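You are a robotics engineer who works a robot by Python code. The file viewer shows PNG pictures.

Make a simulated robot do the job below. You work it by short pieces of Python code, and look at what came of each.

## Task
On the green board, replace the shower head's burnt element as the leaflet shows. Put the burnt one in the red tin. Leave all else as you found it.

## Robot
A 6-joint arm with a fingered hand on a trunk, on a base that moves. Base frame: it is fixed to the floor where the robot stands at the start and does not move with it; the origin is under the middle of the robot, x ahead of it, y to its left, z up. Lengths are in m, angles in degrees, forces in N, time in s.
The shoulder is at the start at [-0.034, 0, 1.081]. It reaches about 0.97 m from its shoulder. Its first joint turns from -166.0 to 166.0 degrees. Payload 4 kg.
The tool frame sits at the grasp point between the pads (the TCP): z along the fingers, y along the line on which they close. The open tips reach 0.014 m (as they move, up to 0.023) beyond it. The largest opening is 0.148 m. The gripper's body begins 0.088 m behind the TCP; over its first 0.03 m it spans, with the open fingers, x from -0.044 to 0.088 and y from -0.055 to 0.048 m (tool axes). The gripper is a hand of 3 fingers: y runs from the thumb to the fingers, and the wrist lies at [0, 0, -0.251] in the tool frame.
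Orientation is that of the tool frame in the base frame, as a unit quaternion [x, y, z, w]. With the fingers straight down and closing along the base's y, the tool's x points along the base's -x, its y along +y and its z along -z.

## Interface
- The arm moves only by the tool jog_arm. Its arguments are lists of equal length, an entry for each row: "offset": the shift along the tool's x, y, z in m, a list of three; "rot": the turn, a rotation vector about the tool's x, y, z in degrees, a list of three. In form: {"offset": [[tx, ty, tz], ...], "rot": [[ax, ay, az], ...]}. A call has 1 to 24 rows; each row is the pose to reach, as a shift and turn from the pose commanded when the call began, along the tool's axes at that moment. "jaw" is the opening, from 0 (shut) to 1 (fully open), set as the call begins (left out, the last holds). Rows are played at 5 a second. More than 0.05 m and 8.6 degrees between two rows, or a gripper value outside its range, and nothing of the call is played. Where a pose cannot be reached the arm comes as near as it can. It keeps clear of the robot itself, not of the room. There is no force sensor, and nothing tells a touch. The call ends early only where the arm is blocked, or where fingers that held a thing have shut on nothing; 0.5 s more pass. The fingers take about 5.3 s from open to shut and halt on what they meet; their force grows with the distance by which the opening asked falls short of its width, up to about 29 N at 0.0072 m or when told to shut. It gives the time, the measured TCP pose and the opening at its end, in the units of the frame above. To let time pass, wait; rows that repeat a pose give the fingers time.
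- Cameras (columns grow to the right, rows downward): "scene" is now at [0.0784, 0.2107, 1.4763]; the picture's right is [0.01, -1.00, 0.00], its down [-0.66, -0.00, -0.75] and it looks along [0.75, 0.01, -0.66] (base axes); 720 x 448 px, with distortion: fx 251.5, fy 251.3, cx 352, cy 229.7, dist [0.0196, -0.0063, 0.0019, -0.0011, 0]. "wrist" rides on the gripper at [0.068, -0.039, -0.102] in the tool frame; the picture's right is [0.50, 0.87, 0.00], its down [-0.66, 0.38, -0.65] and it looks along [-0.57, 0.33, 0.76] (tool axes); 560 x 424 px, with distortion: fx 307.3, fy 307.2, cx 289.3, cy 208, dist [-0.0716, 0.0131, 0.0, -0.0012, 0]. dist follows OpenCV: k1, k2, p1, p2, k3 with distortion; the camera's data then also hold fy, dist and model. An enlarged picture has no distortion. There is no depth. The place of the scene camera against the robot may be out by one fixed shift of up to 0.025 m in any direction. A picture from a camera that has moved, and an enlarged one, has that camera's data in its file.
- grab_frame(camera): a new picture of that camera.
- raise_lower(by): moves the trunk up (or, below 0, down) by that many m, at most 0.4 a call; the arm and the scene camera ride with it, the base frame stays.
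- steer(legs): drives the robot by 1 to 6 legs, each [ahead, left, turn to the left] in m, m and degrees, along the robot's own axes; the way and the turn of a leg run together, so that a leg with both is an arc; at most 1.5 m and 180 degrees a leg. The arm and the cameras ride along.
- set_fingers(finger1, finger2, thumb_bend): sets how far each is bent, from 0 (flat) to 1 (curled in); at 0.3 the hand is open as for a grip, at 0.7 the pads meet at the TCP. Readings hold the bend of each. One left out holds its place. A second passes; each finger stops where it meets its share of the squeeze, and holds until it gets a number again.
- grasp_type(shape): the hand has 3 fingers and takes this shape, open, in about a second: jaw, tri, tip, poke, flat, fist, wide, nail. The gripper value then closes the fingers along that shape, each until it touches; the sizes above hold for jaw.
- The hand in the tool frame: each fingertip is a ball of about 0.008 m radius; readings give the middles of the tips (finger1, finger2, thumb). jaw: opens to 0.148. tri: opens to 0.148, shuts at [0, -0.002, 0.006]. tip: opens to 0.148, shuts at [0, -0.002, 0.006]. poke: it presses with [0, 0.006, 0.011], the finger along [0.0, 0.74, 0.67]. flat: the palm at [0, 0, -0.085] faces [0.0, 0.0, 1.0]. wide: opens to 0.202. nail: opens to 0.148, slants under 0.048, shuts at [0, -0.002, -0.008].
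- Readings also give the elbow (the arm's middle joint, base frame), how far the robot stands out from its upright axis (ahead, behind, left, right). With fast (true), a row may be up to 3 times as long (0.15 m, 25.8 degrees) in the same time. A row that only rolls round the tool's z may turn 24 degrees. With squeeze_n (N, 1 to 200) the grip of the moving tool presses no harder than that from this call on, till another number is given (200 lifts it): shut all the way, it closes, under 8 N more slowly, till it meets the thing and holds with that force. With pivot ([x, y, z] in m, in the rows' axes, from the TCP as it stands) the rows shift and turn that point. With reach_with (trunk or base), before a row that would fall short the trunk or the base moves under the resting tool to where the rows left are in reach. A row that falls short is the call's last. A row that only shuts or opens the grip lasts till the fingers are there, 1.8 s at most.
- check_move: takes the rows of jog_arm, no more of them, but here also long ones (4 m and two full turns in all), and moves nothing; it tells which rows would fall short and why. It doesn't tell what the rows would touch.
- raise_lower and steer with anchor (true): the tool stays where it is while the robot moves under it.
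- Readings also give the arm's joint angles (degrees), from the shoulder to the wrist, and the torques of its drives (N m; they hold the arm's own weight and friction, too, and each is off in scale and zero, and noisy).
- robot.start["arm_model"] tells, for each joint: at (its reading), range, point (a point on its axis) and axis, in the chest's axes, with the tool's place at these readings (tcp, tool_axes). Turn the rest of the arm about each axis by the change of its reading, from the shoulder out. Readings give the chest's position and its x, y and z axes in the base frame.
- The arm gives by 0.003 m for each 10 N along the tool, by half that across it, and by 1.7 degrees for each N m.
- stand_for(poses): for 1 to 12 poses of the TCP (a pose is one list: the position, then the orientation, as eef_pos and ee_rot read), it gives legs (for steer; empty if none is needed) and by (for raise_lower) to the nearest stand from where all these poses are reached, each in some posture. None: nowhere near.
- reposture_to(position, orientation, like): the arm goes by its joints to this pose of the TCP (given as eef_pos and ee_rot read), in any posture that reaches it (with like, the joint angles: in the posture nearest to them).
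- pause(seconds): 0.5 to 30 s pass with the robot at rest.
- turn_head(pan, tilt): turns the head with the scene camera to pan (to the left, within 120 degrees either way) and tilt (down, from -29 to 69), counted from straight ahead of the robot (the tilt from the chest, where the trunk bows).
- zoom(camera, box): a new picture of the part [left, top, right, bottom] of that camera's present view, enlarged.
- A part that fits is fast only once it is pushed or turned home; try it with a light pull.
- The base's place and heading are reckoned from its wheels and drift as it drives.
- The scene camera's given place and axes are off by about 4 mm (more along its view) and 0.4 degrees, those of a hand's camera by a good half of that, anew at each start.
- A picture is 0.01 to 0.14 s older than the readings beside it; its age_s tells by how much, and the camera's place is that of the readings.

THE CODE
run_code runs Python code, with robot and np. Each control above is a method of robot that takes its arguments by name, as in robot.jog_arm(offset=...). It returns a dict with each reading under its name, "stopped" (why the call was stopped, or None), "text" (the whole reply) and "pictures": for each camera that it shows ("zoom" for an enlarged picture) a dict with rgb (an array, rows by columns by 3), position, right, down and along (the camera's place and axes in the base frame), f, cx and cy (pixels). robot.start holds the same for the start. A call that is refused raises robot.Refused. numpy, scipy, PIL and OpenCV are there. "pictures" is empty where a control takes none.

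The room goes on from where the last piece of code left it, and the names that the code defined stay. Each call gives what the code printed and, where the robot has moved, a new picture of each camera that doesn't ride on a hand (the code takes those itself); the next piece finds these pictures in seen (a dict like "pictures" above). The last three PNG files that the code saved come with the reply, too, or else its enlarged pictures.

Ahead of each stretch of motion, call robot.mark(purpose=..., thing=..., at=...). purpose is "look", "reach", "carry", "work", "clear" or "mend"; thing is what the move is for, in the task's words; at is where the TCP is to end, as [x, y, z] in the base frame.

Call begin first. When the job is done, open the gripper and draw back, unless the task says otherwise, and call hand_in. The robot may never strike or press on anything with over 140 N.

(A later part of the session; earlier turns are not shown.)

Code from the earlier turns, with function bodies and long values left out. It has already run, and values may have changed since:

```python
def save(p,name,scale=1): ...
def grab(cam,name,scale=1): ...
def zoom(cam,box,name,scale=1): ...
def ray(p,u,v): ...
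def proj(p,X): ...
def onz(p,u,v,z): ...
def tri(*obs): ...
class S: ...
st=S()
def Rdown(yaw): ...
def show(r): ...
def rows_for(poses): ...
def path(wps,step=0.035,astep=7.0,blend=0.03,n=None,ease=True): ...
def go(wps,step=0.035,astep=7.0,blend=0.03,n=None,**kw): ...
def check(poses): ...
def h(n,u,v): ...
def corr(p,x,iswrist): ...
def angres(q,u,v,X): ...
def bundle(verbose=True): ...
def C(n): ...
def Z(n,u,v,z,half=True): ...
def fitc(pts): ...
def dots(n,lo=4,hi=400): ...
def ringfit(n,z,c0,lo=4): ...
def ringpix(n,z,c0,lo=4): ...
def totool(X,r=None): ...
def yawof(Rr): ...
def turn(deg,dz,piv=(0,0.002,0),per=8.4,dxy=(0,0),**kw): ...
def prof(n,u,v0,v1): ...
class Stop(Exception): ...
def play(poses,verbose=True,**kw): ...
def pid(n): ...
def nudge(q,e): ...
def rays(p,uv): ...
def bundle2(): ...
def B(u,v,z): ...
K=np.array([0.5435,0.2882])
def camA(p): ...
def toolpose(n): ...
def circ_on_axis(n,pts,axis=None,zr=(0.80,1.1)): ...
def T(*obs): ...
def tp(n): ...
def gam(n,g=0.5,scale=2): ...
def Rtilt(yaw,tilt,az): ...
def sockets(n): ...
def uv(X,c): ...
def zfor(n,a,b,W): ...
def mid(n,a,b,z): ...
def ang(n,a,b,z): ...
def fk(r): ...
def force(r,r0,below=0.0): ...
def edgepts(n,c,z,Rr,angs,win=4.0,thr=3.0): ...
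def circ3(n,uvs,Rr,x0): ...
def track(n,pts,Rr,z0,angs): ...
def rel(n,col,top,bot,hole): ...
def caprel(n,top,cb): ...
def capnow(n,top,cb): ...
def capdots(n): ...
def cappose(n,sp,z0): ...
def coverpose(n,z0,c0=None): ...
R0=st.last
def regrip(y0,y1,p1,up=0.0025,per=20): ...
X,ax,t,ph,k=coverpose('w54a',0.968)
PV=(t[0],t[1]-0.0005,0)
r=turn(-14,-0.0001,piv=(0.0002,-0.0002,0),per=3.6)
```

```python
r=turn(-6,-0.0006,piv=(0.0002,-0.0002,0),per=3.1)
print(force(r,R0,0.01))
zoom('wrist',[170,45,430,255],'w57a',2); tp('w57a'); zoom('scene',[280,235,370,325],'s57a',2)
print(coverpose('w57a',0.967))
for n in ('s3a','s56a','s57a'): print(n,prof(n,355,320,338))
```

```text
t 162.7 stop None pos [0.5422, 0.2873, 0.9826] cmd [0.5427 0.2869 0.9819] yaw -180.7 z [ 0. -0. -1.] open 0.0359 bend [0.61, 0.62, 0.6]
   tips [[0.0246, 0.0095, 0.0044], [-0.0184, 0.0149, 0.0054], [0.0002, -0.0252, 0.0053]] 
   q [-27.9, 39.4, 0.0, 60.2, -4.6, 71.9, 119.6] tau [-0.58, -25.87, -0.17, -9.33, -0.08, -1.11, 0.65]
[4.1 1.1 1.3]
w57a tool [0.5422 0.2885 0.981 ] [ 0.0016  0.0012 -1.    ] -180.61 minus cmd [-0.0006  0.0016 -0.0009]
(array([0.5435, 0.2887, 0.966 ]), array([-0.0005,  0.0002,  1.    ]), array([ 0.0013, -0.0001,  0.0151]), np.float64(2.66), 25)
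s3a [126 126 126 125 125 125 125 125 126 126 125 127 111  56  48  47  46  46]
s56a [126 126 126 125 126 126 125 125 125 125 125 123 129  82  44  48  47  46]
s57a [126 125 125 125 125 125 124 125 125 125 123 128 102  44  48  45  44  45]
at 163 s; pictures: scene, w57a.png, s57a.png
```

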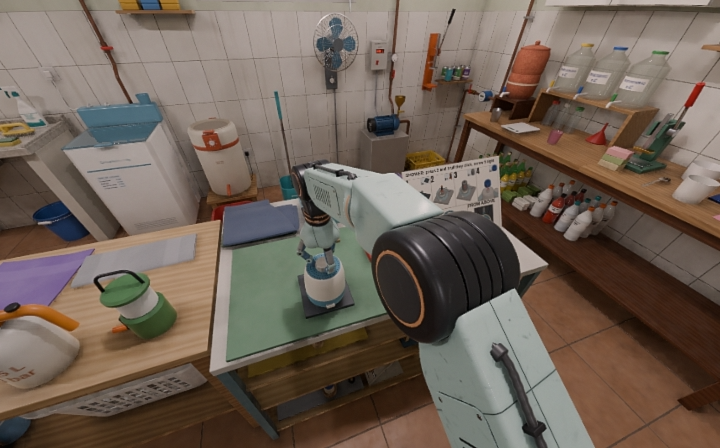

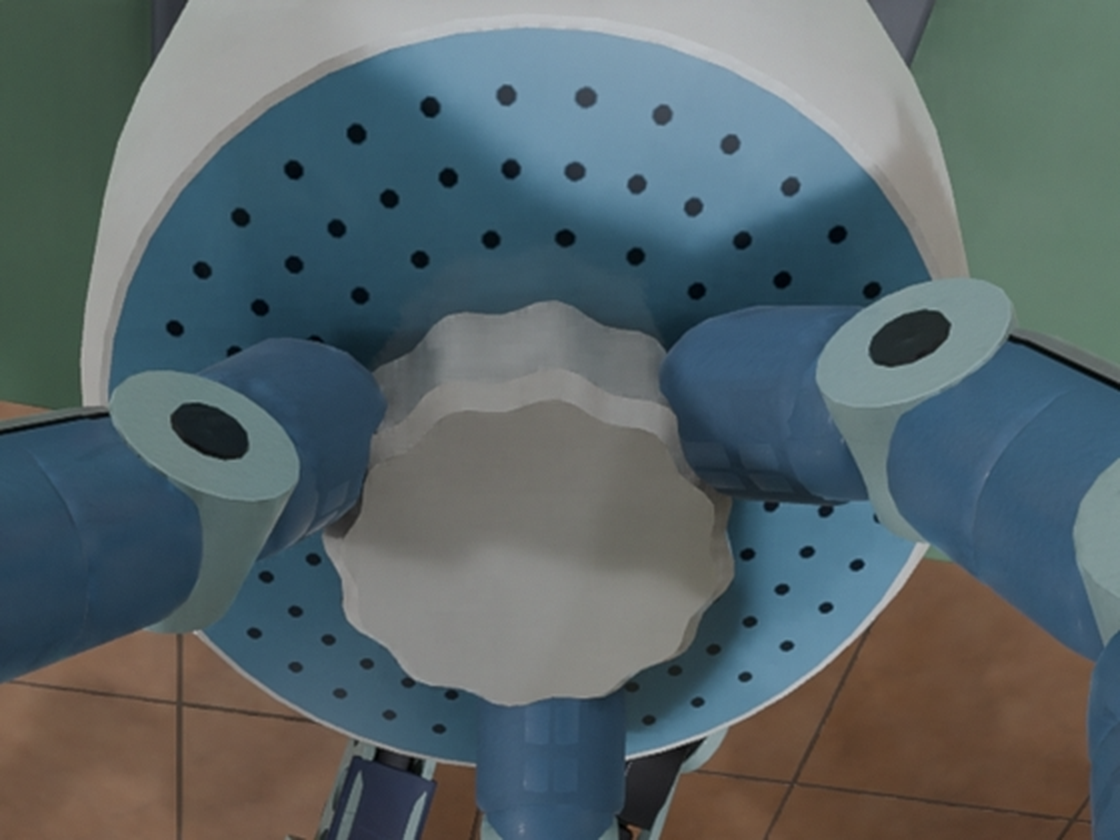

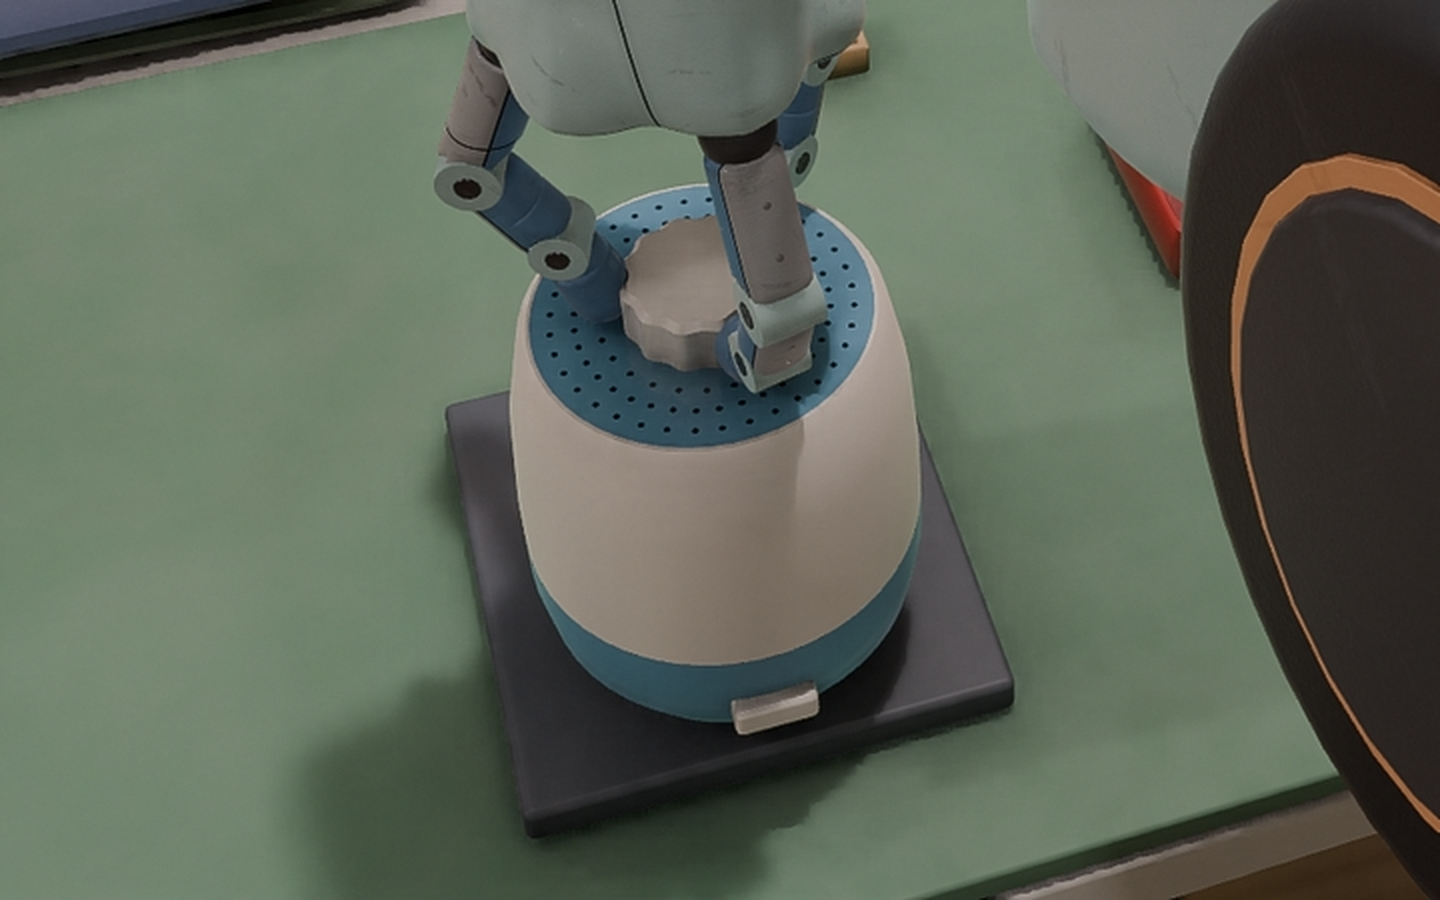

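```python
END=[0.42,0.22,1.09]
robot.mark(purpose='clear',thing="shower head's cover",at=END)
p0=st.p.copy(); Rr=st.R
ps=[(p0+[0,0,d],Rr) for d in (0.0003,0.0008,0.0015,0.003)]+path([(p0+[0,0,0.07],Rr),(END,Rr)],step=0.022,blend=0.04)
r=play(ps,jaw=1.0)
zoom('scene',[285,245,365,325],'s58a',2); zoom('scene',[215,190,445,370],'s58b',2); grab('wrist','w58',2)
for n in ('s1a','s58a'): print(n,prof(n,355,310,324))
a,u=ringpix('s58a',0.9666,K,2); print(np.degrees(np.angle(np.exp(1j*np.radians(a*36)).mean()))/36)
```

```text
t 167.6 stop None pos [0.4219, 0.2199, 1.0909] cmd [0.42 0.22 1.09] yaw -181.8 z [ 0.002 -0.002 -1.   ] open 0.1469 bend [0.3, 0.3, 0.31]
   tips [[0.0721, 0.0412, 0.0064], [-0.0713, 0.0408, 0.0059], [0.0, -0.0812, 0.006]] 
   q [-28.4, 11.7, 0.0, 89.0, -4.8, 70.8, 121.4] tau [-1.34, -16.02, -0.21, -6.97, 0.04, 0.06, -0.04]
s1a [126 127 126 126 126 126 124 130  83  49  49  48  47  47]
s58a [125 126 125 125 125 125 123 129  71  46  49  47  47  47]
2.7215706273895672
at 168 s; pictures: scene, s58a.png, s58b.png, w58.png
```

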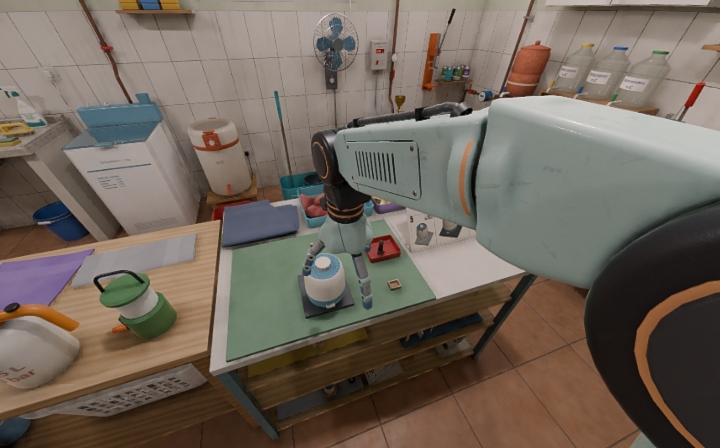

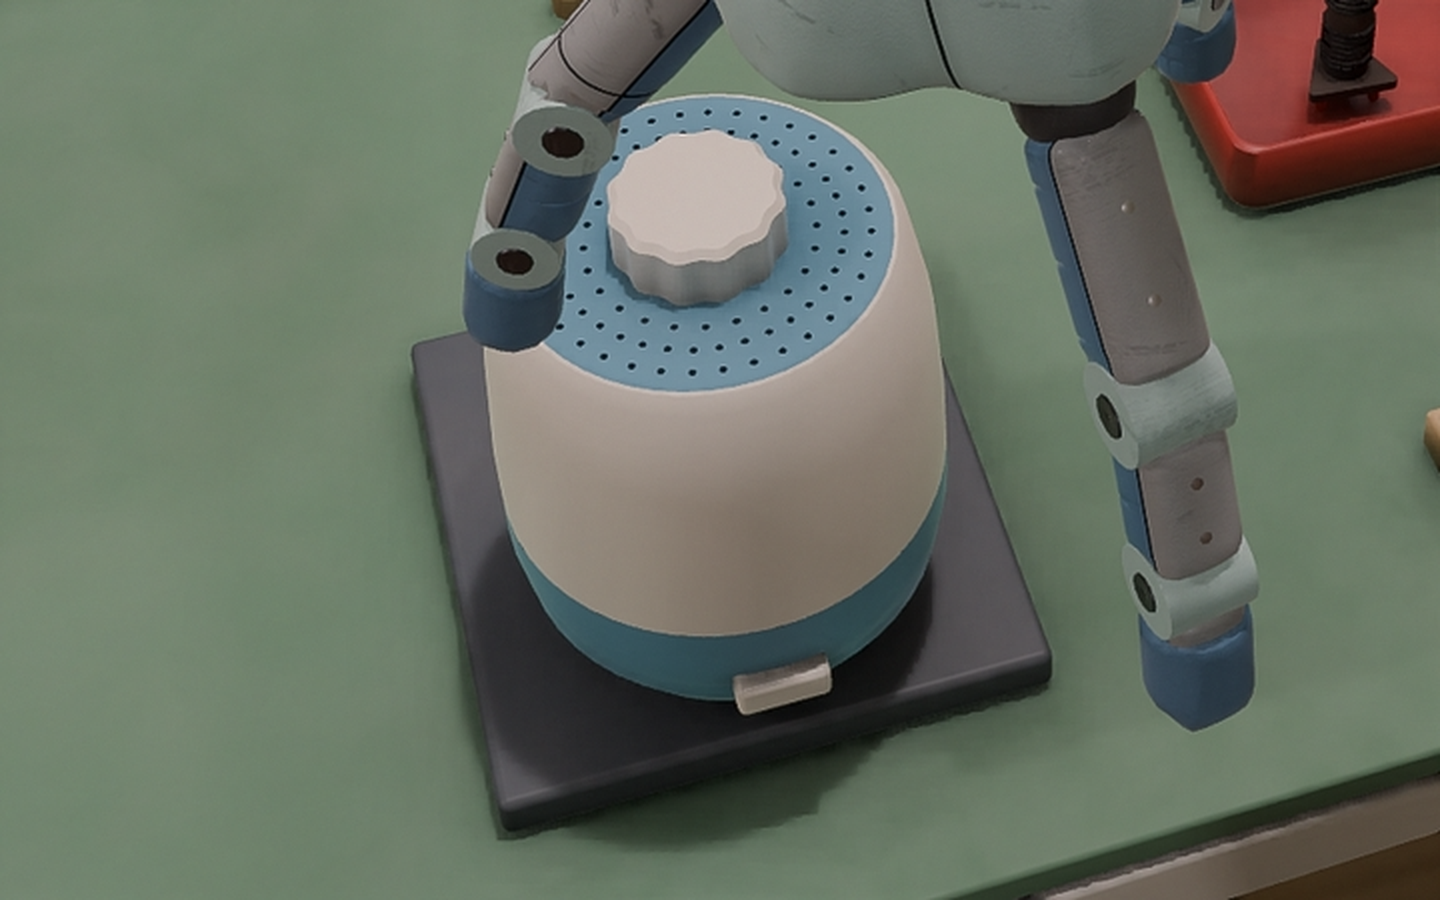

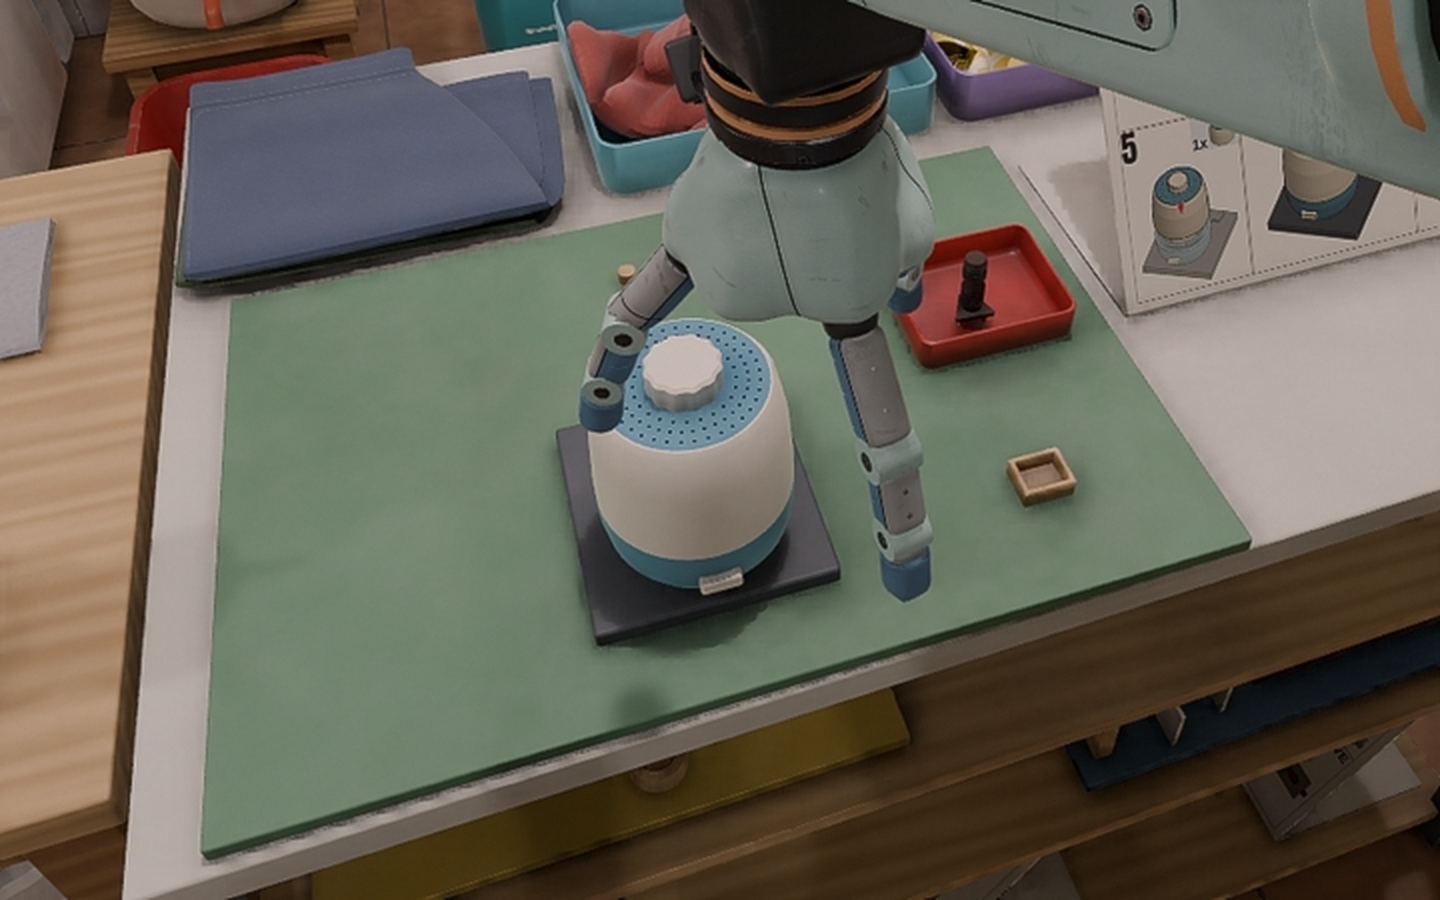

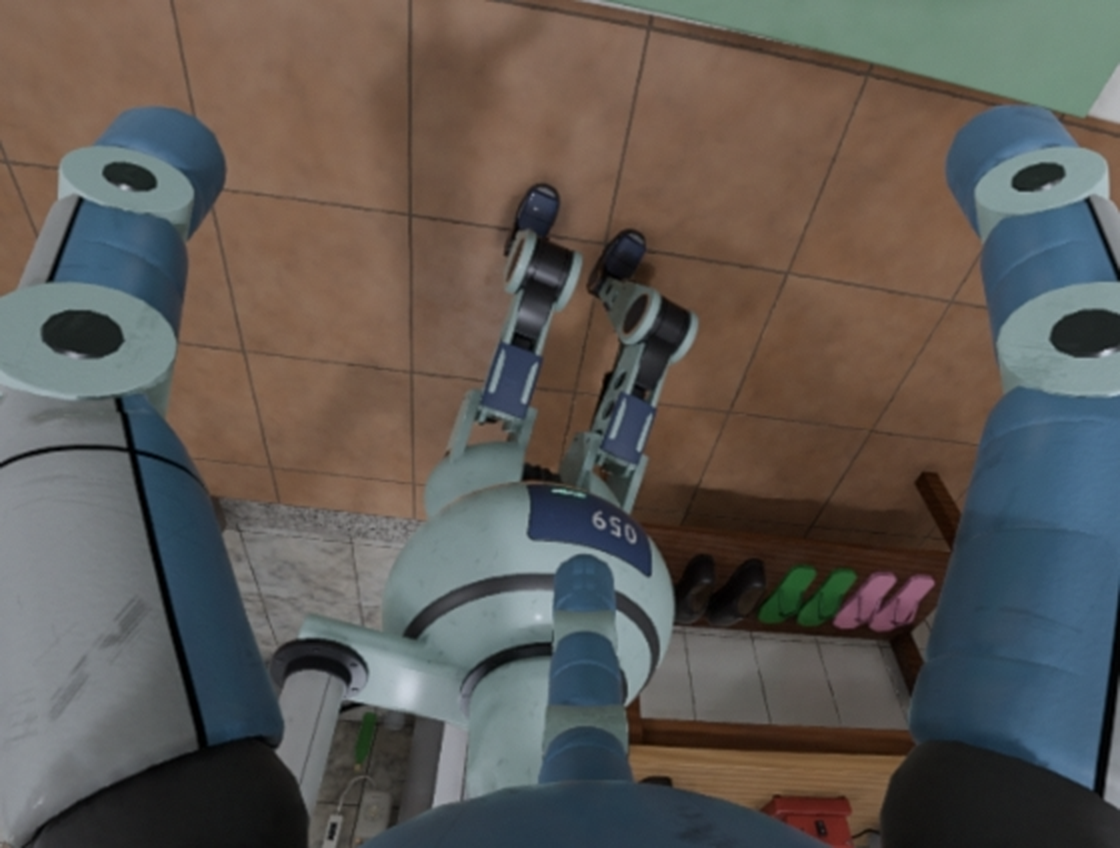

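Request:
hand_in()

```text
Handed in.
```

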